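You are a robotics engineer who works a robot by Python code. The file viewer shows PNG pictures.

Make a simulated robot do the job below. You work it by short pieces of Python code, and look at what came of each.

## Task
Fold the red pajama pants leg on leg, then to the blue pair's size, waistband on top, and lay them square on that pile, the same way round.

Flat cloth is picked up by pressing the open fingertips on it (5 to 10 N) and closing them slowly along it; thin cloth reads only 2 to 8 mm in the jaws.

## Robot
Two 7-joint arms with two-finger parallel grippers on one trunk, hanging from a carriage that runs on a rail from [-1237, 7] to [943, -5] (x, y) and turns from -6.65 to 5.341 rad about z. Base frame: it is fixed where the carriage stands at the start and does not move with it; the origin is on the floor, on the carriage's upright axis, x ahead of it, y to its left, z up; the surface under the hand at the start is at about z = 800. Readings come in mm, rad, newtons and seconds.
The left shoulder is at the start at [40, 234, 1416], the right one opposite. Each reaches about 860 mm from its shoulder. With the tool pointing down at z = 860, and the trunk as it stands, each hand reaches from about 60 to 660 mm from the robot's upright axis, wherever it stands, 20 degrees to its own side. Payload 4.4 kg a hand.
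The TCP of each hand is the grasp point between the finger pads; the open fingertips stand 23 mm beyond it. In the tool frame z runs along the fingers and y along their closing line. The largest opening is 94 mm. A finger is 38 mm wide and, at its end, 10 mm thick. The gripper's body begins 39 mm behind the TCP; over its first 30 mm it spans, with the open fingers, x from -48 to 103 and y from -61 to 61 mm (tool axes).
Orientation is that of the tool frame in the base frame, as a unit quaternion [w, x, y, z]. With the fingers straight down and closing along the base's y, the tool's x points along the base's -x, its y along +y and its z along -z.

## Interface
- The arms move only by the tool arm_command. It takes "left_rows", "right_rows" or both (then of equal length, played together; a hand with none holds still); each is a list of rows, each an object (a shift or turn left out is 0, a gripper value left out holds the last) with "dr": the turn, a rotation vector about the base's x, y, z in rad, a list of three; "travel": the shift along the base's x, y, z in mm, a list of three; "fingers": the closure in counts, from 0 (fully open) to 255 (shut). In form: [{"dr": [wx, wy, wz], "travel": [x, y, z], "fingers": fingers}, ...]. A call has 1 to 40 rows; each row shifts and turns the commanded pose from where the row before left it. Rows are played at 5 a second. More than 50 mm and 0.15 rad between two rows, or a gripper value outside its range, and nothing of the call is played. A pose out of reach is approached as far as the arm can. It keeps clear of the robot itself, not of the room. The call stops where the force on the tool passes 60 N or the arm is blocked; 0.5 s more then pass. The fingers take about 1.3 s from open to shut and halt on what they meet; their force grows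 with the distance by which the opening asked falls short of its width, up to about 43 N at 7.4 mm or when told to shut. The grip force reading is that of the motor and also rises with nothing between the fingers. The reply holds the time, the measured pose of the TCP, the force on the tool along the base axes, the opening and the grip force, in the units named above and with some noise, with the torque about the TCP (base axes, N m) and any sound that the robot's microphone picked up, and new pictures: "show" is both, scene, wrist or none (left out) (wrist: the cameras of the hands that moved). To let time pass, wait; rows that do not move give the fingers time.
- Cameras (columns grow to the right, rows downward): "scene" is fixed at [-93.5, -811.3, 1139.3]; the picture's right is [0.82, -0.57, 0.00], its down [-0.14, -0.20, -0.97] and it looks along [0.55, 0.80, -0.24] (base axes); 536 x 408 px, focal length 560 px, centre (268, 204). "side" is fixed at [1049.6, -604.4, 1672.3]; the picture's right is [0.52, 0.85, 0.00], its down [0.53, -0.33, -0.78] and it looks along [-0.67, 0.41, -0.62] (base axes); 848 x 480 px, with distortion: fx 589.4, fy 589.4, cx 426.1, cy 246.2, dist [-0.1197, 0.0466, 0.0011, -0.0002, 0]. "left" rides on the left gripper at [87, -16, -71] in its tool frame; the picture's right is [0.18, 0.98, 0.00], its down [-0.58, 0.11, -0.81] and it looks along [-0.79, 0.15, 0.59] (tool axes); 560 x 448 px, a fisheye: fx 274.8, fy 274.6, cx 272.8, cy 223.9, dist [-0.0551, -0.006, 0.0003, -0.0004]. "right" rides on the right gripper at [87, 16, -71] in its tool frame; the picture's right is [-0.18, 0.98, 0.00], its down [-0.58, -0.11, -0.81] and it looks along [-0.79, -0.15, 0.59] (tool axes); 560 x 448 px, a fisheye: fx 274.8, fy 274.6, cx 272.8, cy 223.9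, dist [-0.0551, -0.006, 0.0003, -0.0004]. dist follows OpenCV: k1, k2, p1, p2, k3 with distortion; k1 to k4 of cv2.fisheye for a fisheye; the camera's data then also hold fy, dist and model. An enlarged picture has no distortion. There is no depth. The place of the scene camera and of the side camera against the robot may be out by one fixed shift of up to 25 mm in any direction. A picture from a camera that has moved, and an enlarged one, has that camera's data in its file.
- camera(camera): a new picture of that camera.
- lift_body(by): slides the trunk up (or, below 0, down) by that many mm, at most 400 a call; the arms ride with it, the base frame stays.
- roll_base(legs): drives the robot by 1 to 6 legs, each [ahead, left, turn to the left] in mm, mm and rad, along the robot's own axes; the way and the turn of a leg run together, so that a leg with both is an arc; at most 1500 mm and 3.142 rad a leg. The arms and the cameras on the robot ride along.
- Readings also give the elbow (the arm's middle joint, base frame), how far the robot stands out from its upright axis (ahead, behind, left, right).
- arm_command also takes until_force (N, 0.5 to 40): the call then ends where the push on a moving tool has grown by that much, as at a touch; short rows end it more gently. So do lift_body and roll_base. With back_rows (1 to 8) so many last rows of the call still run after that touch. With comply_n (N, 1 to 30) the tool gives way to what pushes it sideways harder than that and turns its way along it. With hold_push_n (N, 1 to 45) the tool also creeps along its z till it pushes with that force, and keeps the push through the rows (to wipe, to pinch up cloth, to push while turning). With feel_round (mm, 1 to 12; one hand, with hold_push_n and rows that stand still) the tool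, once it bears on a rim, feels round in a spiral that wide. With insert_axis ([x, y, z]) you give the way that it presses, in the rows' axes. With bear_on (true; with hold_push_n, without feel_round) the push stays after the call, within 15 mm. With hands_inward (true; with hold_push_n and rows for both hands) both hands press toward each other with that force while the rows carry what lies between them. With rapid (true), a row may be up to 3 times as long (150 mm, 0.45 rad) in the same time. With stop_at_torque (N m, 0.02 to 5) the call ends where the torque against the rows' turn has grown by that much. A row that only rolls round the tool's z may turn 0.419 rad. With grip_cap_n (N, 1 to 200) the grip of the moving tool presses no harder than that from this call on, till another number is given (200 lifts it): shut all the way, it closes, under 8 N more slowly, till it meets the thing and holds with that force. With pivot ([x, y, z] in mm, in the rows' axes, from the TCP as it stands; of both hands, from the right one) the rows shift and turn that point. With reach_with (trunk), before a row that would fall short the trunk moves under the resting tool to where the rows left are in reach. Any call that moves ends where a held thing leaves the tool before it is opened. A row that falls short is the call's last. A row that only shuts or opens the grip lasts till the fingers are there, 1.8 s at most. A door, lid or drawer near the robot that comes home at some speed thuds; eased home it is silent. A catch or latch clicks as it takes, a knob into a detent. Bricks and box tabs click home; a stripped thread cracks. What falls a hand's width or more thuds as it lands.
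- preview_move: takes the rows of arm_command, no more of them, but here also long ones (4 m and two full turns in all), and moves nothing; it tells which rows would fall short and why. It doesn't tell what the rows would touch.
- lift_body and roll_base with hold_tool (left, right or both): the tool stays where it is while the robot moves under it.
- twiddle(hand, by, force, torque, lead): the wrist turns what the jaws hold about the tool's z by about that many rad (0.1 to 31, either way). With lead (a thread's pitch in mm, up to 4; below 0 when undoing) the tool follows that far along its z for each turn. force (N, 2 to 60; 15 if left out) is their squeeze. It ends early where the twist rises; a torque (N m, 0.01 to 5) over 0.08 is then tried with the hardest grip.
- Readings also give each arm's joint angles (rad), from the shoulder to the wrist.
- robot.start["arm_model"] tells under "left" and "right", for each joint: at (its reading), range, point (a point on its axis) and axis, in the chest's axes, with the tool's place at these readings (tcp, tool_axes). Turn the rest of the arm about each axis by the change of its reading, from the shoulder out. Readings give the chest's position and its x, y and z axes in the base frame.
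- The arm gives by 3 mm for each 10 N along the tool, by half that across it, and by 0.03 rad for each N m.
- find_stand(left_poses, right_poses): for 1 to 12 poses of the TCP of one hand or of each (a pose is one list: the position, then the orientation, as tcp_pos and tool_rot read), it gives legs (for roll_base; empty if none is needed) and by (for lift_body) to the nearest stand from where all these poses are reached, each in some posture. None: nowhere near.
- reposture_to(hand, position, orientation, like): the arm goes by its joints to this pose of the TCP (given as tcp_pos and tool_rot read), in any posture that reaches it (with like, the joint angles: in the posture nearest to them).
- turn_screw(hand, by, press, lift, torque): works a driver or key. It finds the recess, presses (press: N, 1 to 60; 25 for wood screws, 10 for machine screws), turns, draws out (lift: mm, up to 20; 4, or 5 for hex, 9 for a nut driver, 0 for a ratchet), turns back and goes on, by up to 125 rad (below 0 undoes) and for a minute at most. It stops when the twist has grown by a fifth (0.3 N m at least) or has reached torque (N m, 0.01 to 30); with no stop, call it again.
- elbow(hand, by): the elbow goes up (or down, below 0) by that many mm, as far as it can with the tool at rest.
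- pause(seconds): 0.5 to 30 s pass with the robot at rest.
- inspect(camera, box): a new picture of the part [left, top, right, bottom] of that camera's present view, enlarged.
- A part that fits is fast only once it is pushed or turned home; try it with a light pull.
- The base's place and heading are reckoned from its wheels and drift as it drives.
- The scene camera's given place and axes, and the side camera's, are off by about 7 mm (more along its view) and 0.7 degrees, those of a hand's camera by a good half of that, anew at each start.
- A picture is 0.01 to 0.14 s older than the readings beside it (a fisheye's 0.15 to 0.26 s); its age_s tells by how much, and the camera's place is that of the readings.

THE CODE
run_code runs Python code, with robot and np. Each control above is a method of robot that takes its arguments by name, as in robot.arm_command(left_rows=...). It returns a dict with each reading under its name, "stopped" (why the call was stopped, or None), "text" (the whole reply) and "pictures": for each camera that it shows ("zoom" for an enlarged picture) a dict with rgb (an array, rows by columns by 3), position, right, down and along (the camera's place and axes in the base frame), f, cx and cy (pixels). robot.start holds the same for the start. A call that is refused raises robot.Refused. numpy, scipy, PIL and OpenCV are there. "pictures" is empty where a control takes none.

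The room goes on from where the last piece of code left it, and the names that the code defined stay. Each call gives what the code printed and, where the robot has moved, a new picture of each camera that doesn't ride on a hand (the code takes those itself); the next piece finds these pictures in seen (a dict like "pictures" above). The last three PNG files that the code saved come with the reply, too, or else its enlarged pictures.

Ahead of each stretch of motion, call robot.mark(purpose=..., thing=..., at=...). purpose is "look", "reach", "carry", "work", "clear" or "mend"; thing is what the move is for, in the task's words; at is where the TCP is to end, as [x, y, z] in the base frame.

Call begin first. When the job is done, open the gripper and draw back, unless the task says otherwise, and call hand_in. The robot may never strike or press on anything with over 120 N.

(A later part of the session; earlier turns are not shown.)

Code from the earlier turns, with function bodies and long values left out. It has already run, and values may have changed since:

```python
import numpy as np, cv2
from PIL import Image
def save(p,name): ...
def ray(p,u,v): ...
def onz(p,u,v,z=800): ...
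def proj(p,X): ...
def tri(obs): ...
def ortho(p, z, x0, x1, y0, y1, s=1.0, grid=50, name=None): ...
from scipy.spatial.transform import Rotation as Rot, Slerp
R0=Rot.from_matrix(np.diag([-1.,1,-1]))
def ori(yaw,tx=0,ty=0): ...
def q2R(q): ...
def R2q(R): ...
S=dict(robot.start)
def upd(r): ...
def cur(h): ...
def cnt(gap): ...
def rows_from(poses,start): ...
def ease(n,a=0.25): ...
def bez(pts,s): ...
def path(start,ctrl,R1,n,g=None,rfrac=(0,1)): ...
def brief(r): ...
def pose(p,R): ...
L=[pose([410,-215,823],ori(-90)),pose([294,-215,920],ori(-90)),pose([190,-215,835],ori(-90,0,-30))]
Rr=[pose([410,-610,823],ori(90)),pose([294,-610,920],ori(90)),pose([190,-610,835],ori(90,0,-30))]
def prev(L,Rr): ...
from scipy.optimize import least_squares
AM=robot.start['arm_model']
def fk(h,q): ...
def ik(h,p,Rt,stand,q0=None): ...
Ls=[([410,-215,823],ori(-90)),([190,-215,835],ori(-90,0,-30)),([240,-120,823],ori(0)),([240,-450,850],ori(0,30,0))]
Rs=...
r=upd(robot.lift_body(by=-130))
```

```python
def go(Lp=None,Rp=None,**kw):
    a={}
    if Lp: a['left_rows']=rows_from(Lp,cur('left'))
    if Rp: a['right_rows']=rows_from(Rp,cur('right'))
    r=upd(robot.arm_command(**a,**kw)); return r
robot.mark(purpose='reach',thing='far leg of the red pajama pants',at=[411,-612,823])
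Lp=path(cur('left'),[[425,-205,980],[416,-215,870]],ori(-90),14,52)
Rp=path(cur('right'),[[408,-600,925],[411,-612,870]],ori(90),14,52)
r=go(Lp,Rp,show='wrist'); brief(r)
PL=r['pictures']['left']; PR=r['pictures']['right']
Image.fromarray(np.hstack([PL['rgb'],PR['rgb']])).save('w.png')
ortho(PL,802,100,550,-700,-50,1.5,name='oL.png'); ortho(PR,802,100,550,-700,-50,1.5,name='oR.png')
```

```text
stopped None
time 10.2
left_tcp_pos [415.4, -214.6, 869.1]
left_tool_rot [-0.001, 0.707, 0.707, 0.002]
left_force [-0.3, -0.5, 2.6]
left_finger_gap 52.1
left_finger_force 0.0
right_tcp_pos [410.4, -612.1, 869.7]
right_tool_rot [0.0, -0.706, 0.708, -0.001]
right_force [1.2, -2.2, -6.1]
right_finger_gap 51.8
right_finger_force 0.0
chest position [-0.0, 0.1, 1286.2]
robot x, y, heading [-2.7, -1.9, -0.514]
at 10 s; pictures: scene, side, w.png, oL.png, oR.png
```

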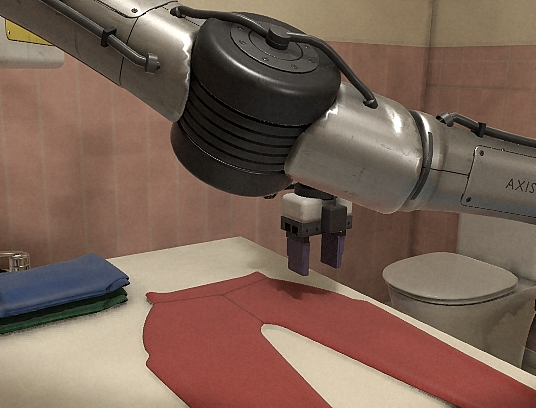

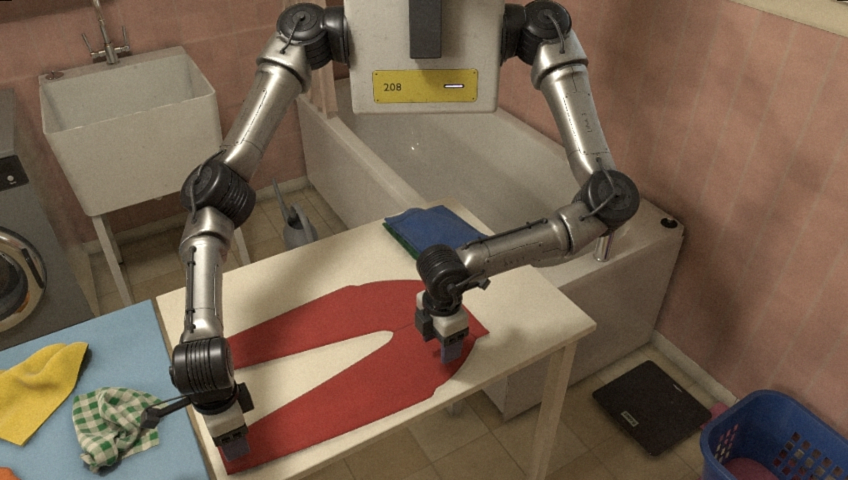

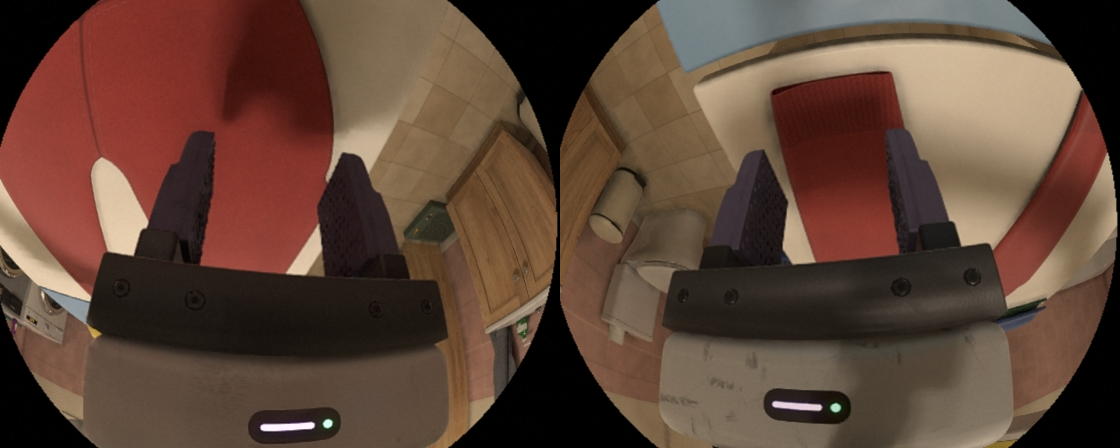

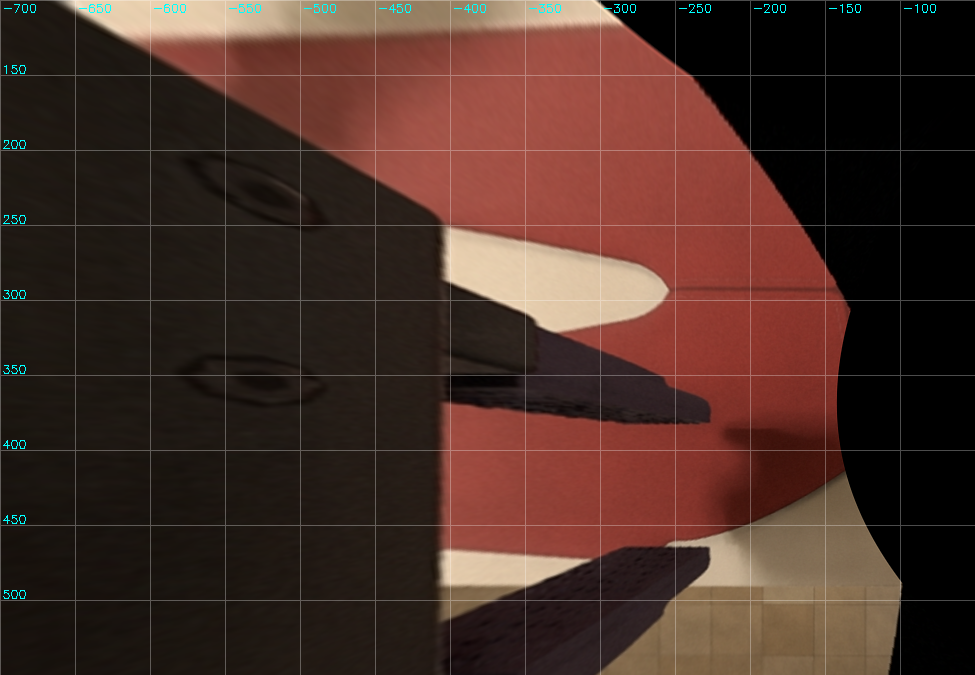

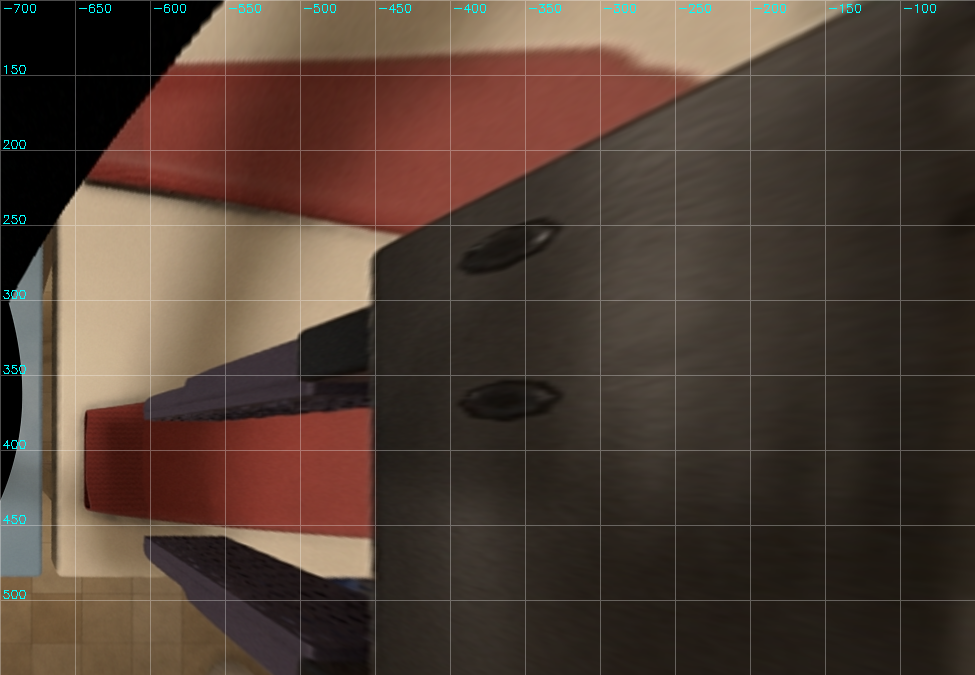

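```python
r=robot.inspect(camera='right',box=[195,55,355,160]); save(r['pictures']['zoom'],'z.png')
```

```text
at 10 s; pictures: z.png
```

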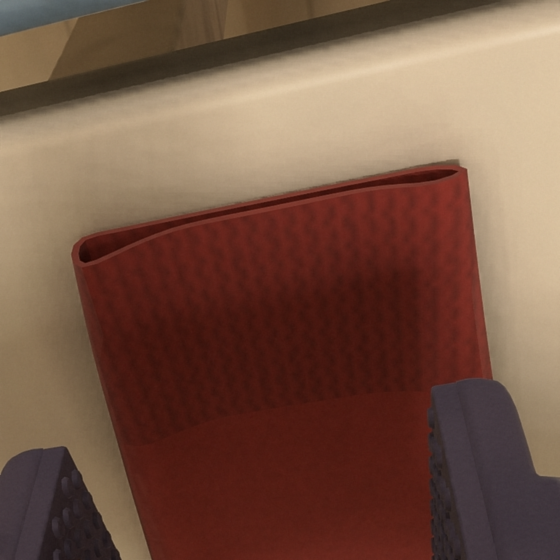

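```python
Lp=path(cur('left'),[[437,-227,862],[438,-228,831]],ori(-90),5,42)
Rp=path(cur('right'),[[425,-615,862],[426,-615,831]],ori(90),5,42)
r=go(Lp,Rp); brief(r)
Z={'travel':[0,0,0]}
r=upd(robot.arm_command(left_rows=[Z]*5,right_rows=[Z]*5,hold_push_n=7,show='wrist')); print(r['text'])
def wr(r,name='w.png'):
    ims=[r['pictures'][k]['rgb'] for k in ('left','right') if k in r['pictures']]
    Image.fromarray(np.hstack(ims)).save(name)
wr(r)
```

```text
stopped None
time 12.1
left_tcp_pos [438.3, -228.2, 830.7]
left_tool_rot [-0.001, 0.707, 0.707, -0.003]
left_force [-1.1, -0.7, 0.9]
left_finger_gap 42.1
left_finger_force 0.0
right_tcp_pos [424.4, -613.8, 831.4]
right_tool_rot [0.0, 0.708, -0.707, -0.001]
right_force [0.0, -2.7, -5.4]
right_finger_gap 41.9
right_finger_force 0.0
chest position [-0.0, -0.1, 1286.2]
robot x, y, heading [-2.7, -1.9, -0.514]
time: 12.8
left_tcp_pos: [438.3, -228.2, 828.7]
left_tool_rot: [-0.001, 0.707, 0.707, -0.003]
left_force: [-0.3, -1.0, 1.5]
left_moment: [0.46, -0.41, -0.08]
left_finger_gap: 42.1
left_finger_force: 0.1
left_joint angles: [0.923, 0.248, -1.459, 1.367, 0.969, -1.391, 0.084]
left_elbow: [440.0, 91.0, 1065.0]
right_tcp_pos: [423.7, -612.9, 828.5]
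right_tool_rot: [0.001, 0.708, -0.707, -0.001]
right_force: [0.3, -2.9, -6.4]
right_moment: [0.46, -0.46, -0.3]
right_finger_gap: 41.9
right_finger_force: 0.1
right_joint angles: [1.082, 0.206, -1.0, 0.199, 1.028, -1.192, -2.129]
right_elbow: [187.0, -434.0, 1127.0]
right hand out of reach, approached as far as the arm can: row 1 (row 1: the arm is stretched; short by 0.0 mm and 0.0 rad)
left joints allow a turn about the tool's z of: [3.142, -3.491]
right joints allow a turn about the tool's z of: [3.84, -0.873]
trunk travel left (down, up): [-423.0, 347.0]
robot x, y, heading: [-2.7, -1.9, -0.514]
stands out: [730.0, 90.0, 370.0, 440.0]
chest position: [0.1, 0.0, 1286.2]
chest axes: [[0.8698, -0.4933, 0.0], [0.4933, 0.8698, 0.0001], [-0.0001, 0.0, 1.0]]
at 13 s; pictures: scene, side, w.png
```

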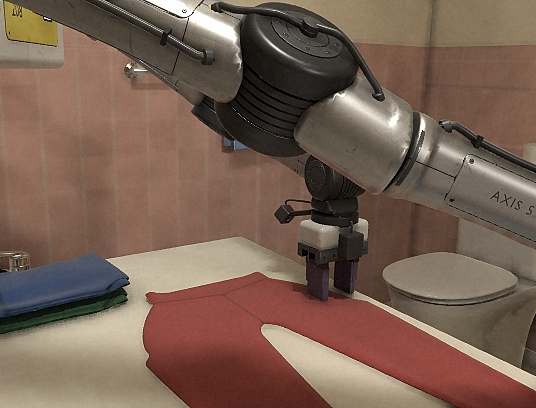

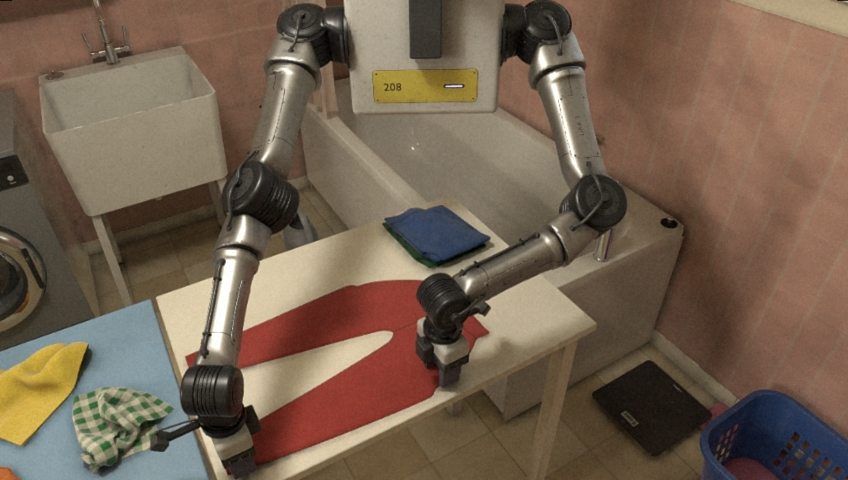

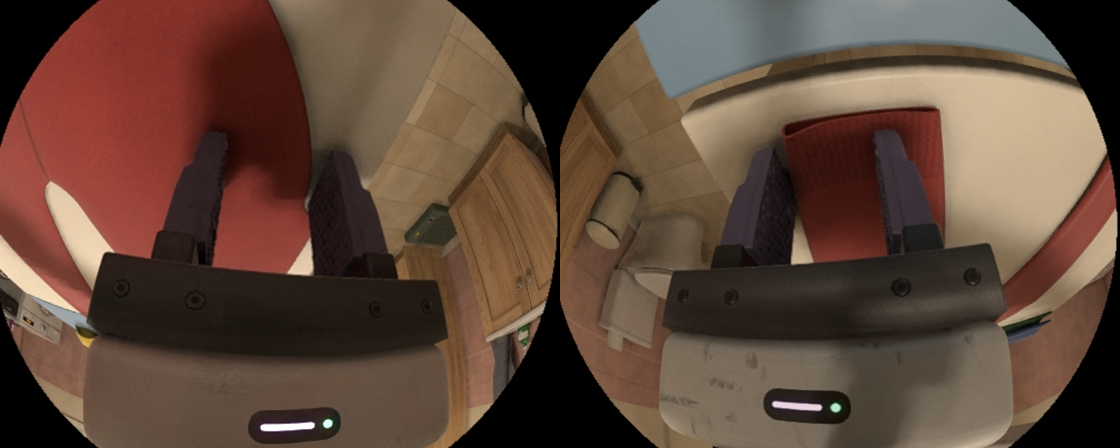

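```python
r=upd(robot.lift_body(by=-70,hold_tool='both')); brief(r); print(r['right_joint angles'])
r=upd(robot.arm_command(left_rows=[Z]*4,right_rows=[Z]*4,hold_push_n=7,show='wrist')); print(r['text']); wr(r)
```

```text
stopped None
time 15.6
left_tcp_pos [438.6, -228.0, 829.1]
left_tool_rot [-0.001, 0.707, 0.707, -0.003]
left_force [-2.3, -1.3, 1.5]
left_finger_gap 42.1
left_finger_force 0.1
right_tcp_pos [424.6, -613.7, 829.1]
right_tool_rot [0.001, 0.708, -0.707, -0.001]
right_force [-0.3, -1.9, -6.2]
right_finger_gap 41.9
right_finger_force 0.1
chest position [0.1, -0.1, 1218.9]
robot x, y, heading [-2.7, -1.9, -0.514]
[1.056, 0.421, -1.03, 0.712, 1.037, -1.412, -1.883]
time: 16.6
left_tcp_pos: [438.9, -229.1, 825.2]
left_tool_rot: [-0.001, 0.707, 0.707, -0.003]
left_force: [-0.9, 1.2, 4.3]
left_mean force: [-1.53, 0.3, 2.58]
left_moment: [0.21, -0.2, -0.06]
left_finger_gap: 42.1
left_finger_force: 0.1
left_joint angles: [0.99, 0.284, -1.414, 1.508, 1.025, -1.511, 0.138]
left_elbow: [458.0, 97.0, 1021.0]
right_tcp_pos: [426.0, -615.0, 824.8]
right_tool_rot: [-0.004, -0.707, 0.707, 0.004]
right_force: [-0.7, -1.1, 6.5]
right_mean force: [-0.82, -0.88, 5.38]
right_moment: [0.58, -0.22, -0.21]
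right_finger_gap: 42.1
right_finger_force: 0.7
right_joint angles: [1.059, 0.403, -1.031, 0.672, 1.033, -1.403, -1.899]
right_elbow: [135.0, -487.0, 1059.0]
left joints allow a turn about the tool's z of: [3.316, -3.491]
right joints allow a turn about the tool's z of: [5.061, -1.047]
trunk travel left (down, up): [-353.0, 417.0]
robot x, y, heading: [-2.7, -1.9, -0.514]
stands out: [730.0, 90.0, 380.0, 440.0]
chest position: [0.5, -0.5, 1218.9]
chest axes: [[0.8699, -0.4933, 0.0007], [0.4933, 0.8699, -0.0002], [-0.0005, 0.0005, 1.0]]
at 17 s; pictures: scene, side, w.png
```

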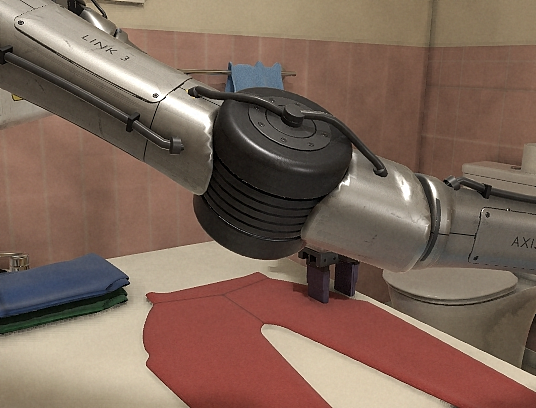

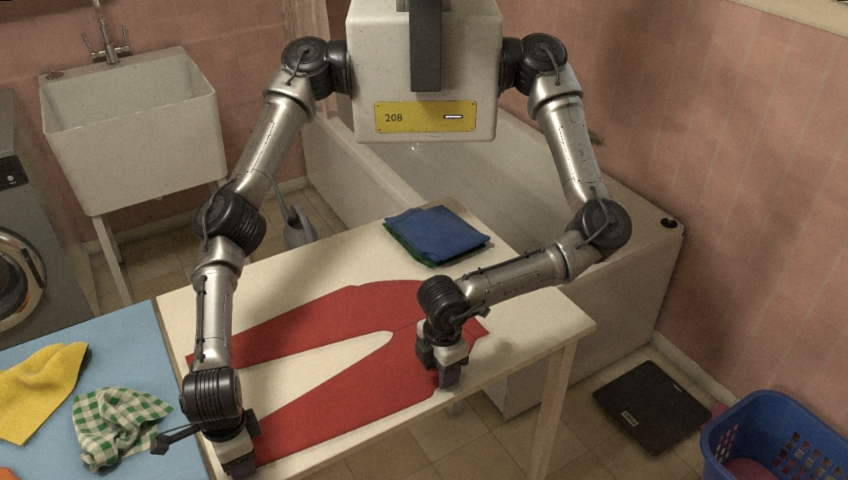

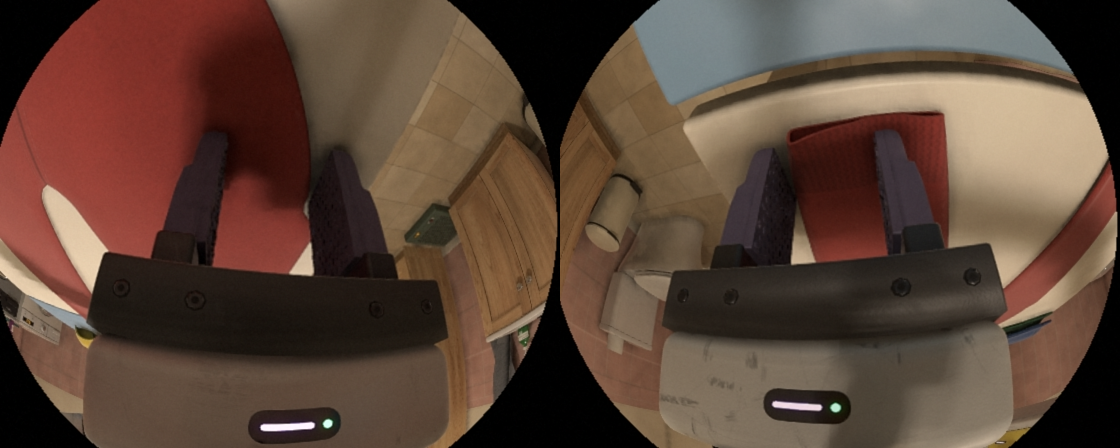

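```python
def closing(g0,dirv,step=5,gend=4,frac=0.5):
    dirv=np.array(dirv,float); rows=[]; g=g0
    while g-step>=12:
        g-=step; rows.append({'travel':list(map(float,dirv*step*frac)),'fingers':cnt(g)})
    rows.append({'travel':list(map(float,dirv*(g-gend)*frac)),'fingers':255})
    rows+= [{'travel':[0,0,0],'fingers':255}]*3
    return rows
rows=[Z]+closing(42,[-1,0,0])
r=upd(robot.arm_command(left_rows=rows,right_rows=rows,hold_push_n=7,show='wrist')); brief(r); wr(r)
```

```text
stopped None
time 19.1
left_tcp_pos [421.8, -230.3, 825.2]
left_tool_rot [0.005, 0.709, 0.705, 0.0]
left_force [0.9, 0.7, 6.8]
left_finger_gap 4.3
left_finger_force 10.5
right_tcp_pos [410.3, -615.8, 825.1]
right_tool_rot [0.001, -0.707, 0.708, -0.001]
right_force [2.7, -1.1, 7.4]
right_finger_gap 4.9
right_finger_force 11.9
chest position [1.6, -1.0, 1218.9]
robot x, y, heading [-2.7, -1.9, -0.514]
at 19 s; pictures: scene, side, w.png
```

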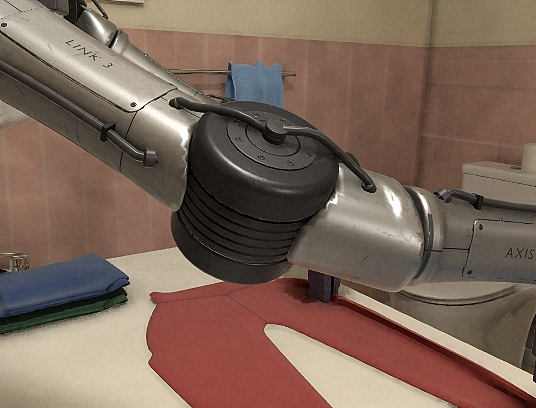

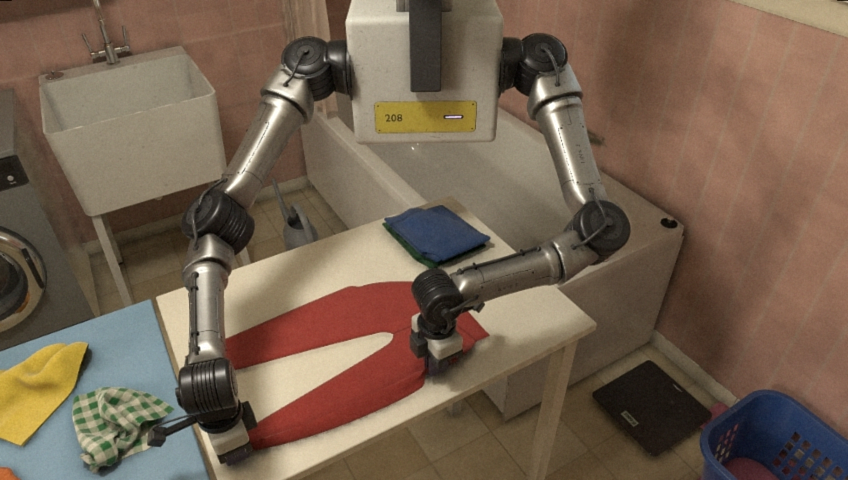

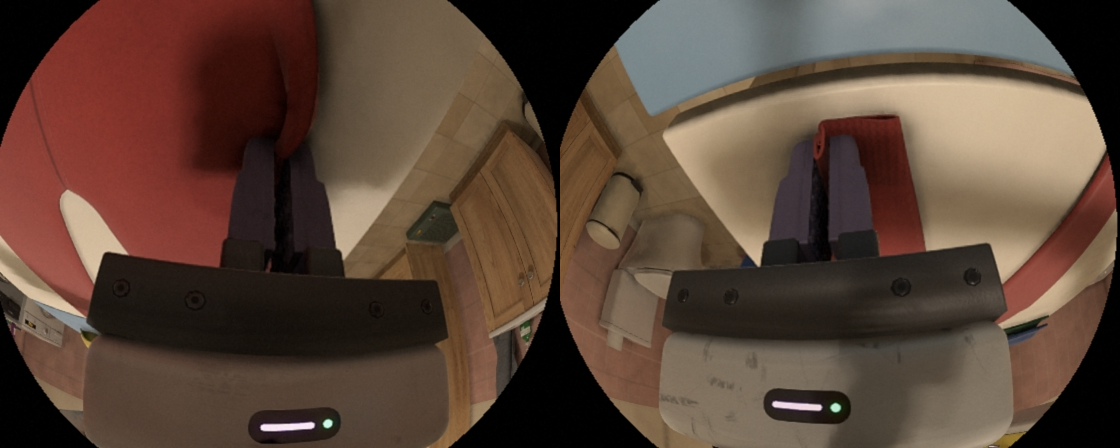

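```python
a=robot.inspect(camera='right',box=[205,95,355,205])['pictures']['zoom']
b=robot.inspect(camera='left',box=[200,20,360,190])['pictures']['zoom']
c=robot.inspect(camera='scene',box=[260,250,536,408])['pictures']['zoom']
save(a,'a.png');save(b,'b.png');save(c,'c.png')
r=robot.camera(camera='side'); print({k:v for k,v in r.items() if 'finger' in k})
```

```text
{}
at 19 s; pictures: a.png, b.png, c.png
```

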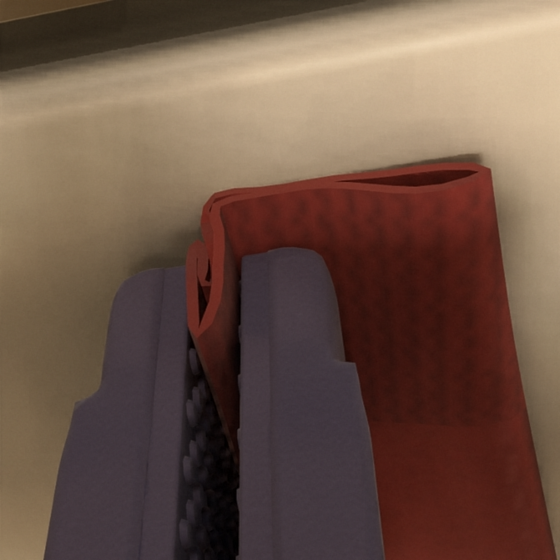

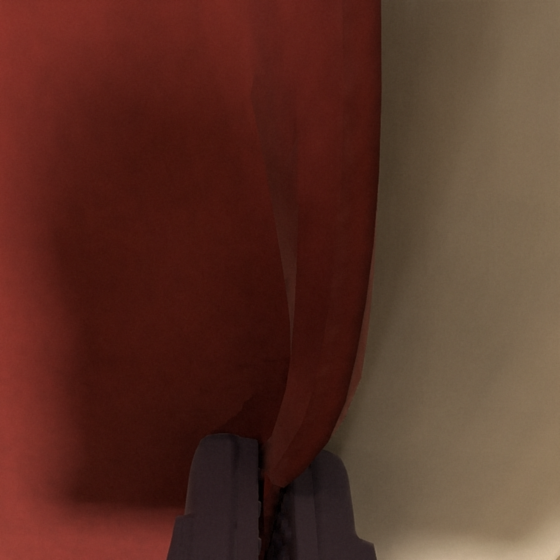

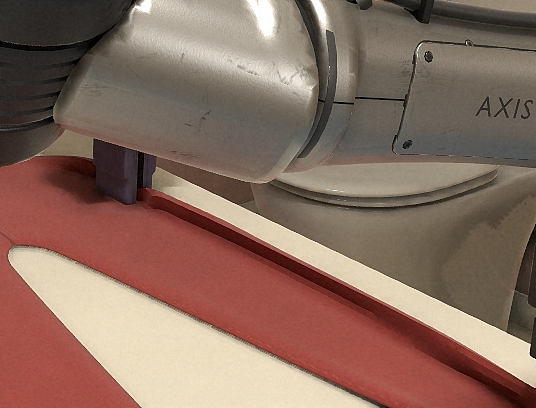

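```python
def tip2tcp(tip,R): return np.array(tip,float)-23*R.as_matrix()[:,2]
def tcp2tip(p,R): return np.array(p,float)+23*R.as_matrix()[:,2]
def arc(tip0,tip1,h,yaw,tilt,ss,g=0):
    out=[]
    for s in ss:
        tip=np.array(tip0)*(1-s)+np.array(tip1)*s; tip[2]+=h*np.sin(np.pi*s)
        R=ori(yaw,tilt[0]*s,tilt[1]*s); out.append((tip2tcp(tip,R),R,g))
    return out
tL0=tcp2tip(*cur('left')); tR0=tcp2tip(*cur('right'))
tL1=np.array([170,-230,812.]); tR1=np.array([180,-616,811.])
ss=0.68*ease(14)
Lp=arc(tL0,tL1,78,-90,(0,-30),ss); Rp=arc(tR0,tR1,70,90,(0,-30),ss)
full=np.r_[ss,np.linspace(0.72,1,6)]
print(robot.preview_move(left_rows=rows_from(arc(tL0,tL1,78,-90,(0,-30),full),cur('left')),right_rows=rows_from(arc(tR0,tR1,70,90,(0,-30),full),cur('right')))['text'])
robot.mark(purpose='work',thing='fold the red pajama pants leg on leg',at=[float(a) for a in tip2tcp(tR1,ori(90,0,-30))])
r=go(Lp,Rp,show='wrist'); brief(r); wr(r)
```

```text
every row is in reach
stopped None
time 22.4
left_tcp_pos [239.8, -228.3, 892.5]
left_tool_rot [0.12, 0.695, 0.698, 0.123]
left_force [-1.9, -0.4, 1.7]
left_finger_gap 4.1
left_finger_force 9.8
right_tcp_pos [241.1, -613.7, 879.4]
right_tool_rot [-0.125, 0.698, -0.694, 0.123]
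right_force [2.2, -2.1, -7.1]
right_finger_gap 4.6
right_finger_force 11.6
chest position [0.1, -0.1, 1216.3]
robot x, y, heading [-2.7, -1.9, -0.514]
at 23 s; pictures: scene, side, w.png
```

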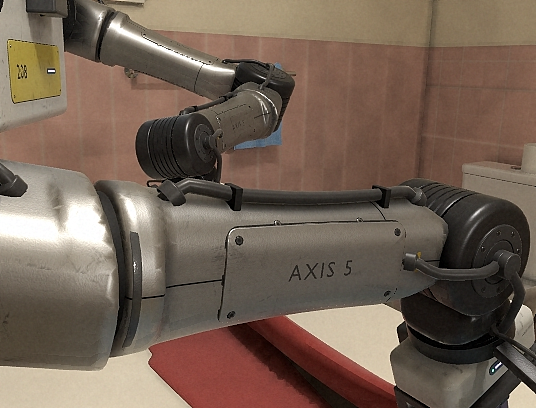

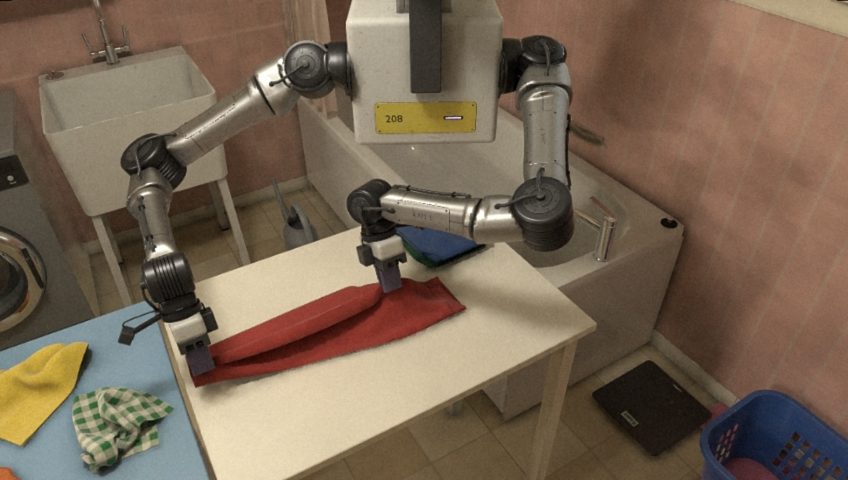

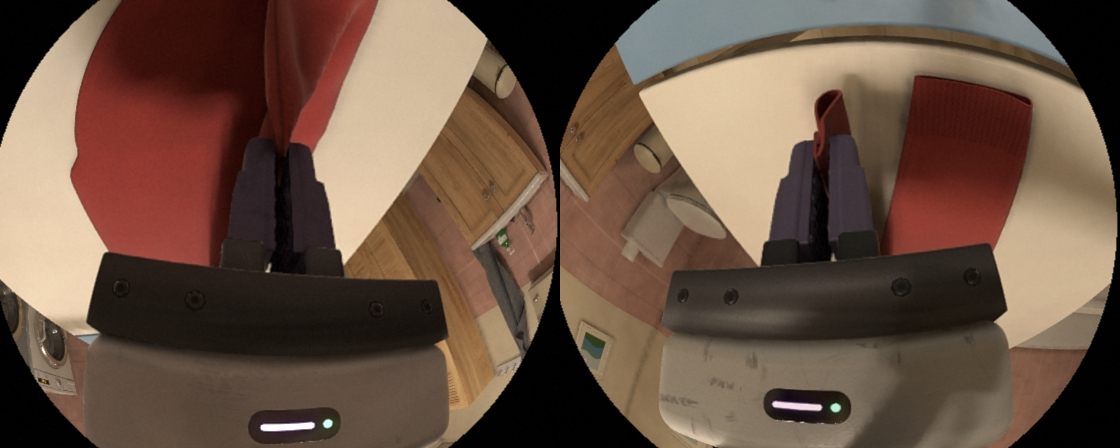

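```python
PL=r['pictures']['left']; PR=r['pictures']['right']
a=robot.inspect(camera='side',box=[170,250,490,410])['pictures']['zoom']; save(a,'a.png')
b=robot.inspect(camera='side',box=[340,255,480,345])['pictures']['zoom']; save(b,'b.png')
o1=ortho(PL,802,80,380,-420,-100,1.6); o2=ortho(PR,802,80,380,-700,-400,1.6)
Image.fromarray(np.hstack([o2,o1])).save('o.png')
```

```text
at 23 s; pictures: a.png, b.png, o.png
```

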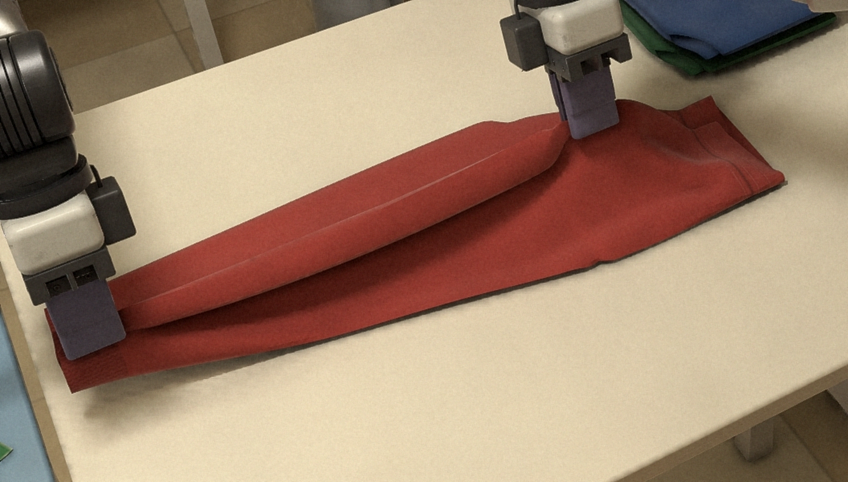

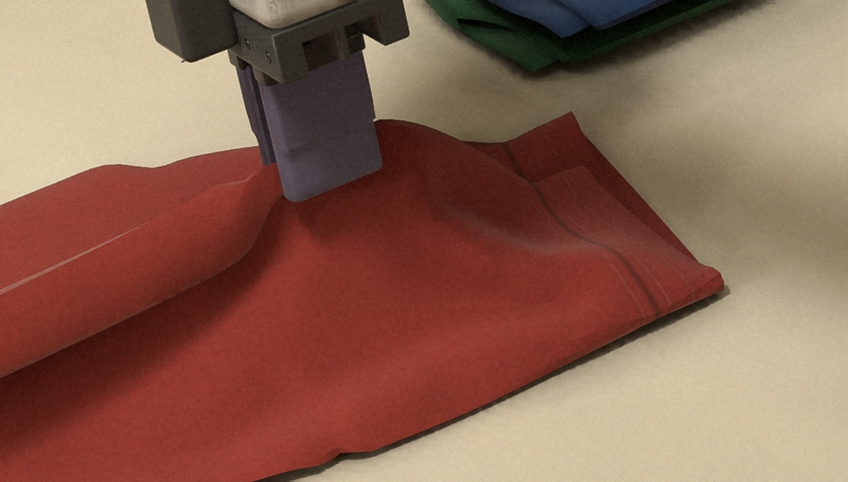

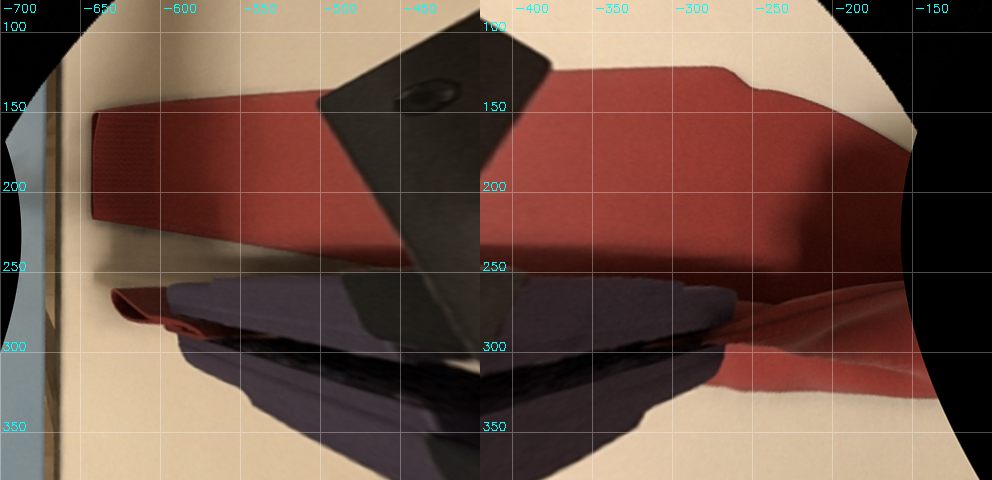

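```python
def tippath(h,ctrl,R1,n,g=None,rfrac=(0,1)):
    p,R=cur(h); t0=tcp2tip(p,R)
    return [(tip2tcp(t,Rr_),Rr_,gg) for t,Rr_,gg in path((t0,R),ctrl,R1,n,g,rfrac)]
Lp=tippath('left',[[210,-230,850],[176,-230,811]],ori(-90,0,-10),8,0)
Rp=tippath('right',[[212,-616,840],[183,-616,810]],ori(90,0,-10),8,0)
r=go(Lp,Rp,show='wrist'); brief(r); wr(r,'w1.png')
a=robot.inspect(camera='side',box=[150,250,490,410])['pictures']['zoom']; save(a,'a.png')
```

```text
stopped None
time 25.1
left_tcp_pos [171.7, -230.0, 834.1]
left_tool_rot [0.062, 0.704, 0.704, 0.063]
left_force [-1.0, 0.1, 1.3]
left_finger_gap 4.1
left_finger_force 9.7
right_tcp_pos [178.9, -615.8, 832.5]
right_tool_rot [0.061, -0.704, 0.705, -0.063]
right_force [0.9, -2.0, -7.1]
right_finger_gap 4.6
right_finger_force 11.2
chest position [0.1, -0.1, 1216.3]
robot x, y, heading [-2.7, -1.9, -0.514]
at 25 s; pictures: scene, side, w1.png, a.png
```

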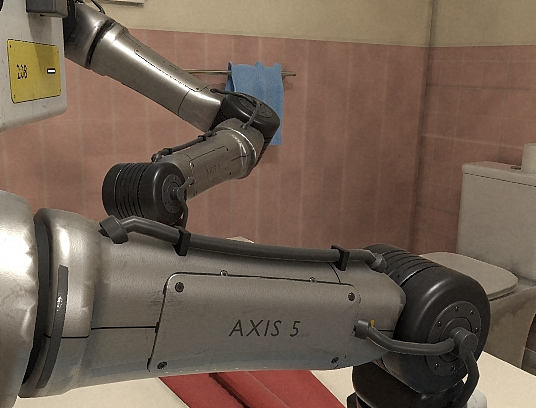

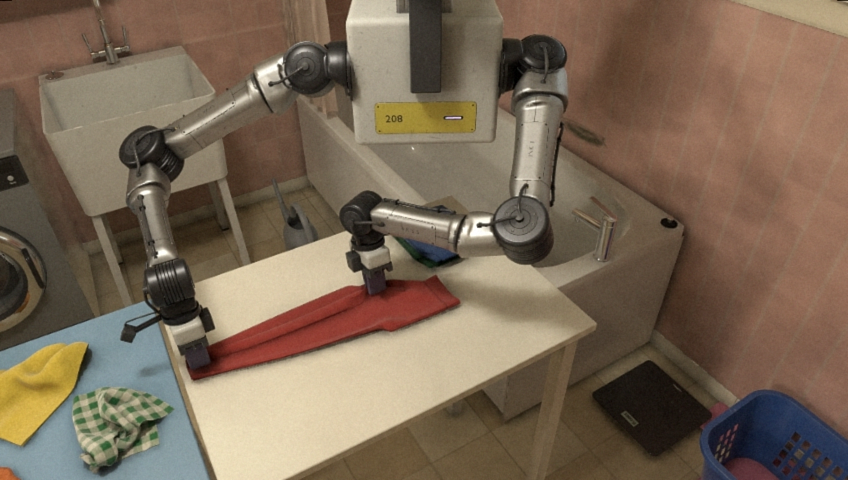

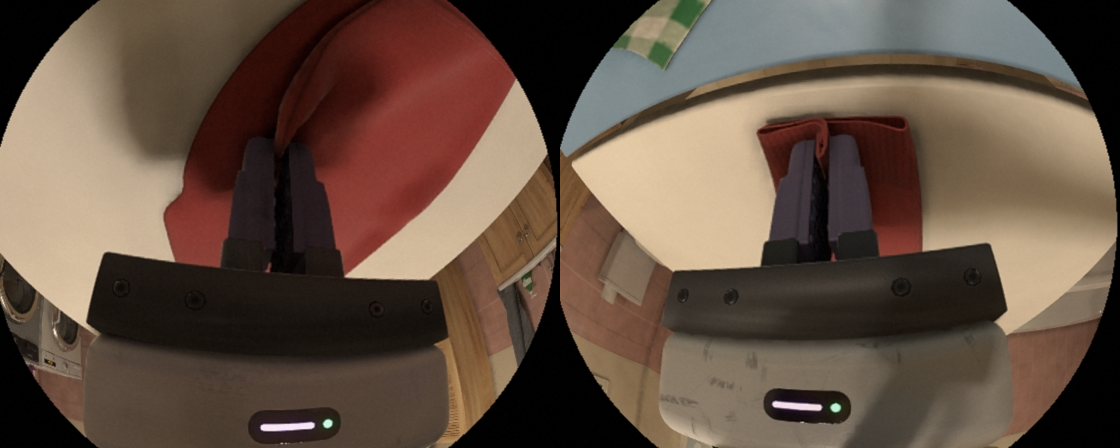

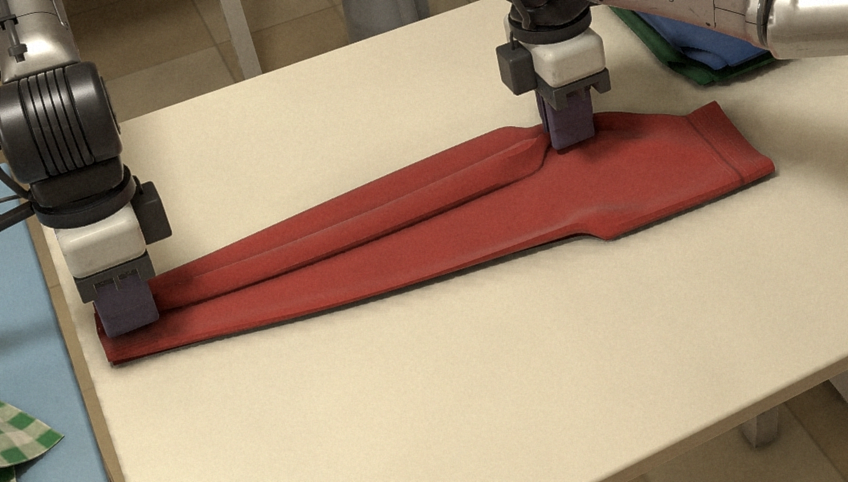

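```python
robot.mark(purpose='clear',thing='red pajama pants',at=[160,-616,834])
def release(h,shift,R1,g1,n=6):
    p,R=cur(h); t0=tcp2tip(p,R); sl=Slerp([0,1],Rot.concatenate([R,R1])); out=[]
    for i in range(1,n+1):
        s=i/n; Rr_=sl(min(1,1.5*s)); out.append((tip2tcp(t0+np.array(shift)*s,Rr_),Rr_,8+(g1-8)*s))
    return out
r=go(release('left',[-22,0,1],ori(-90),66),release('right',[-22,0,1],ori(90),66),show='wrist'); brief(r); wr(r,'w1.png')
a=robot.inspect(camera='side',box=[150,250,490,410])['pictures']['zoom']; save(a,'a.png')
```

```text
stopped None
time 26.7
left_tcp_pos [153.7, -230.0, 834.7]
left_tool_rot [0.002, 0.707, 0.707, -0.002]
left_force [-0.8, 0.1, 1.1]
left_finger_gap 65.6
left_finger_force 0.1
right_tcp_pos [160.2, -615.6, 833.7]
right_tool_rot [0.0, -0.706, 0.708, 0.0]
right_force [0.8, -3.9, -7.0]
right_finger_gap 65.6
right_finger_force 0.3
chest position [-0.2, -0.1, 1216.3]
robot x, y, heading [-2.7, -1.9, -0.514]
at 27 s; pictures: scene, side, w1.png, a.png
```

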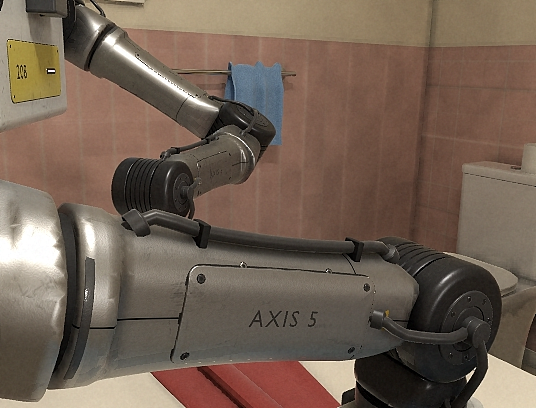

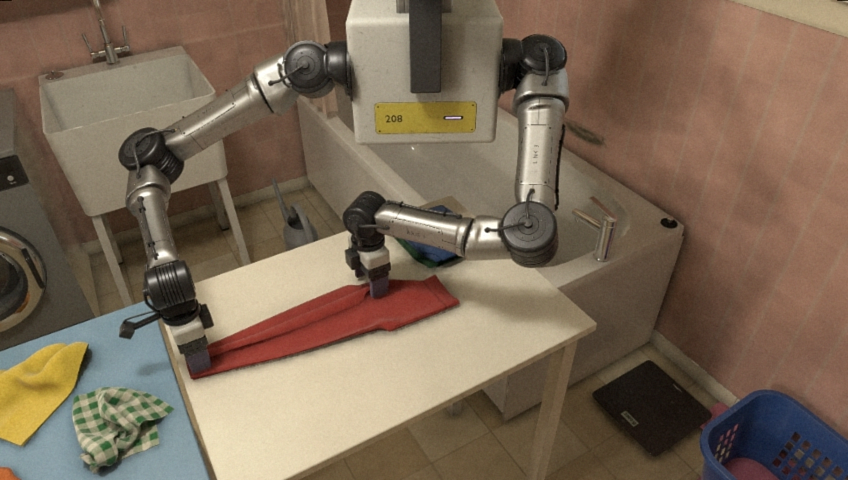

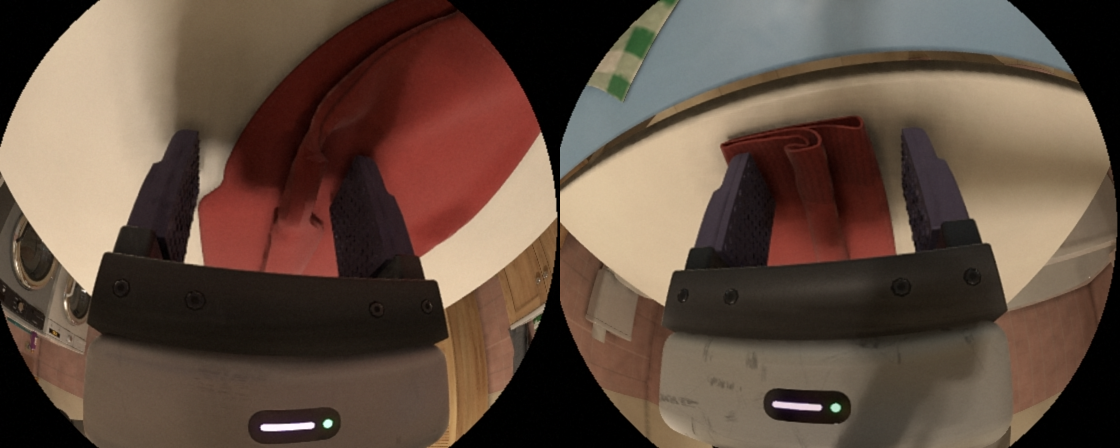

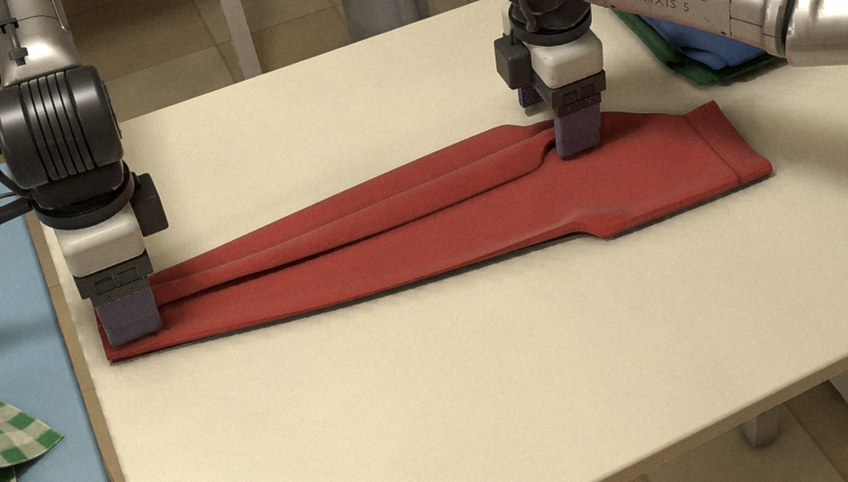

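```python
PL=r['pictures']['left']; PR=r['pictures']['right']
a=robot.inspect(camera='right',box=[150,90,350,250])['pictures']['zoom']
b=robot.inspect(camera='left',box=[200,70,400,270])['pictures']['zoom']
Image.fromarray(np.hstack([b['rgb'][:560],a['rgb'][:560]]) if a['rgb'].shape[0]==b['rgb'].shape[0] else np.hstack([cv2.resize(b['rgb'],(560,560)),cv2.resize(a['rgb'],(int(560*a['rgb'].shape[1]/a['rgb'].shape[0]),560))])).save('a.png')
o1=ortho(PL,808,100,320,-400,-130,2.2,grid=20); o2=ortho(PR,808,100,320,-670,-450,2.2,grid=20)
Image.fromarray(np.hstack([o2,o1])).save('o.png')
c=robot.inspect(camera='side',box=[280,265,420,345])['pictures']['zoom']; save(c,'c.png')
```

```text
at 27 s; pictures: a.png, o.png, c.png
```

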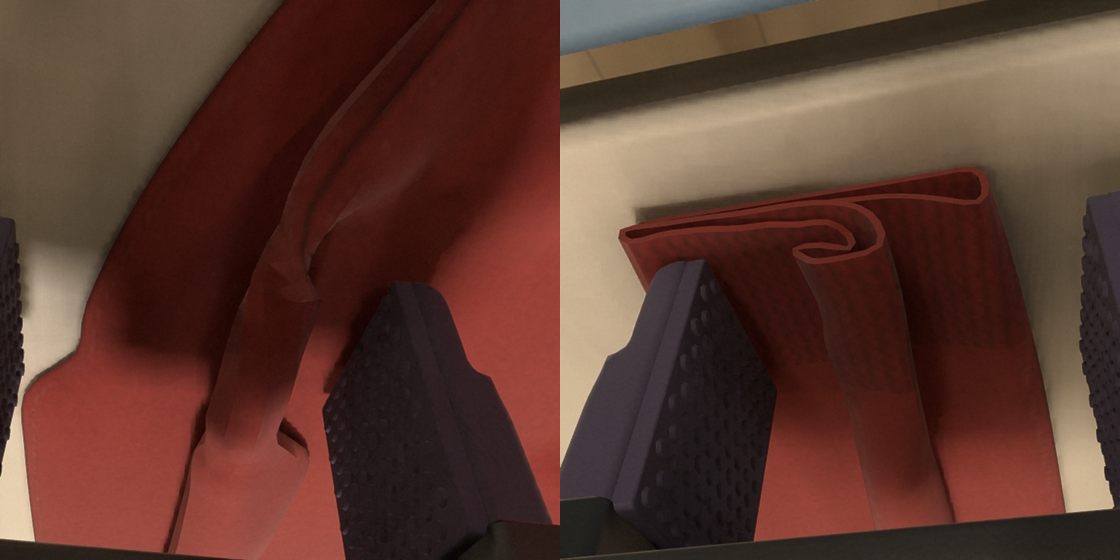

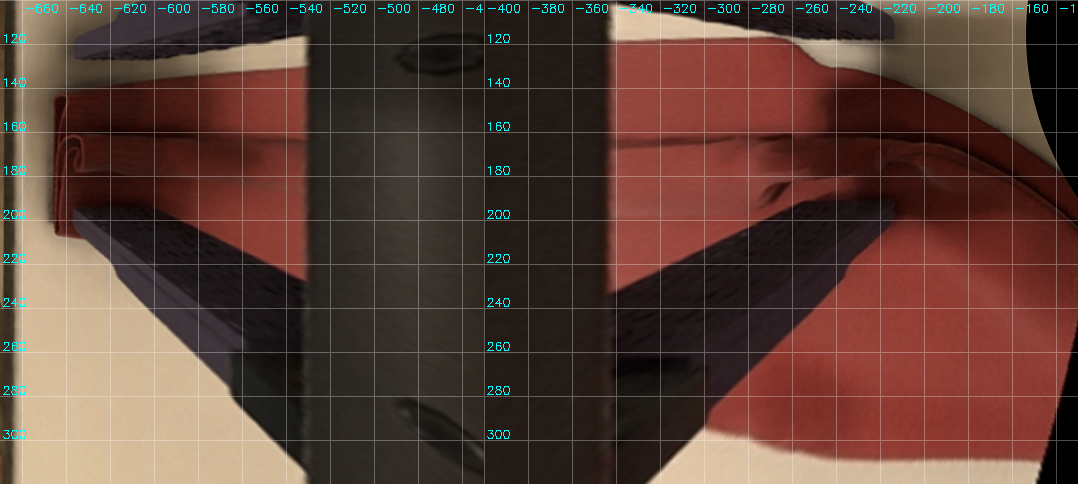

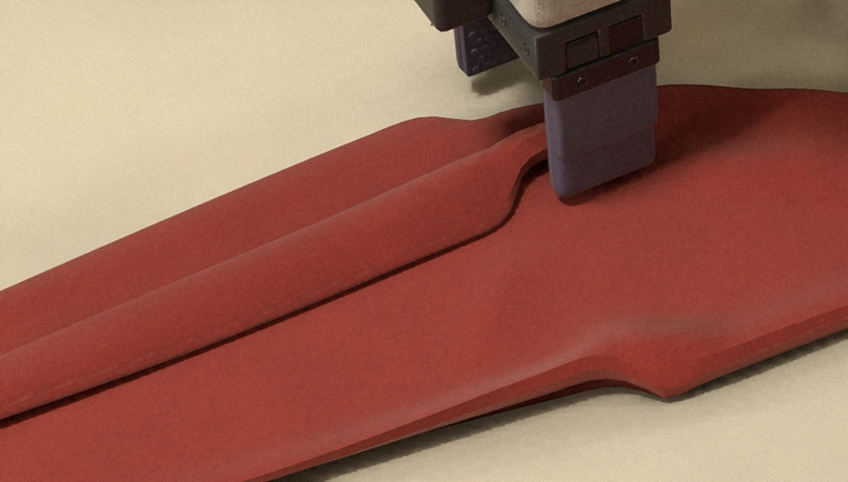

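```python
robot.mark(purpose='mend',thing='turned-back edge of the red pajama pants',at=[85,-580,850])
from scipy.interpolate import CubicSpline, PchipInterpolator
def spline(h,pts,R1=None,n=10,g=None,rfrac=(0,1),a=0.25):
    p,R=cur(h); Pn=np.array([p]+[np.array(q,float) for q in pts]); d=np.r_[0,np.cumsum(np.linalg.norm(np.diff(Pn,axis=0),axis=1))]; d/=d[-1]
    f=PchipInterpolator(d,Pn); sl=Slerp([0,1],Rot.concatenate([R,R1 if R1 is not None else R]))
    return [(f(s),sl(float(np.clip((s-rfrac[0])/(rfrac[1]-rfrac[0]),0,1))),g) for s in ease(n,a)]
Lp=spline('left',[[172,-245,835],[173,-275,834],[155,-285,833.5],[125,-285,834],[100,-285,840],[80,-285,852]],ori(-90),16)
Rp=spline('right',[[166,-602,834],[165,-588,833.5],[152,-582,833],[128,-582,833.5],[110,-582,839],[92,-582,851]],ori(90),16)
print(robot.preview_move(left_rows=rows_from(Lp,cur('left')),right_rows=rows_from(Rp,cur('right')))['text'])
```

```text
every row is in reach
at 27 s; pictures: scene, side
```

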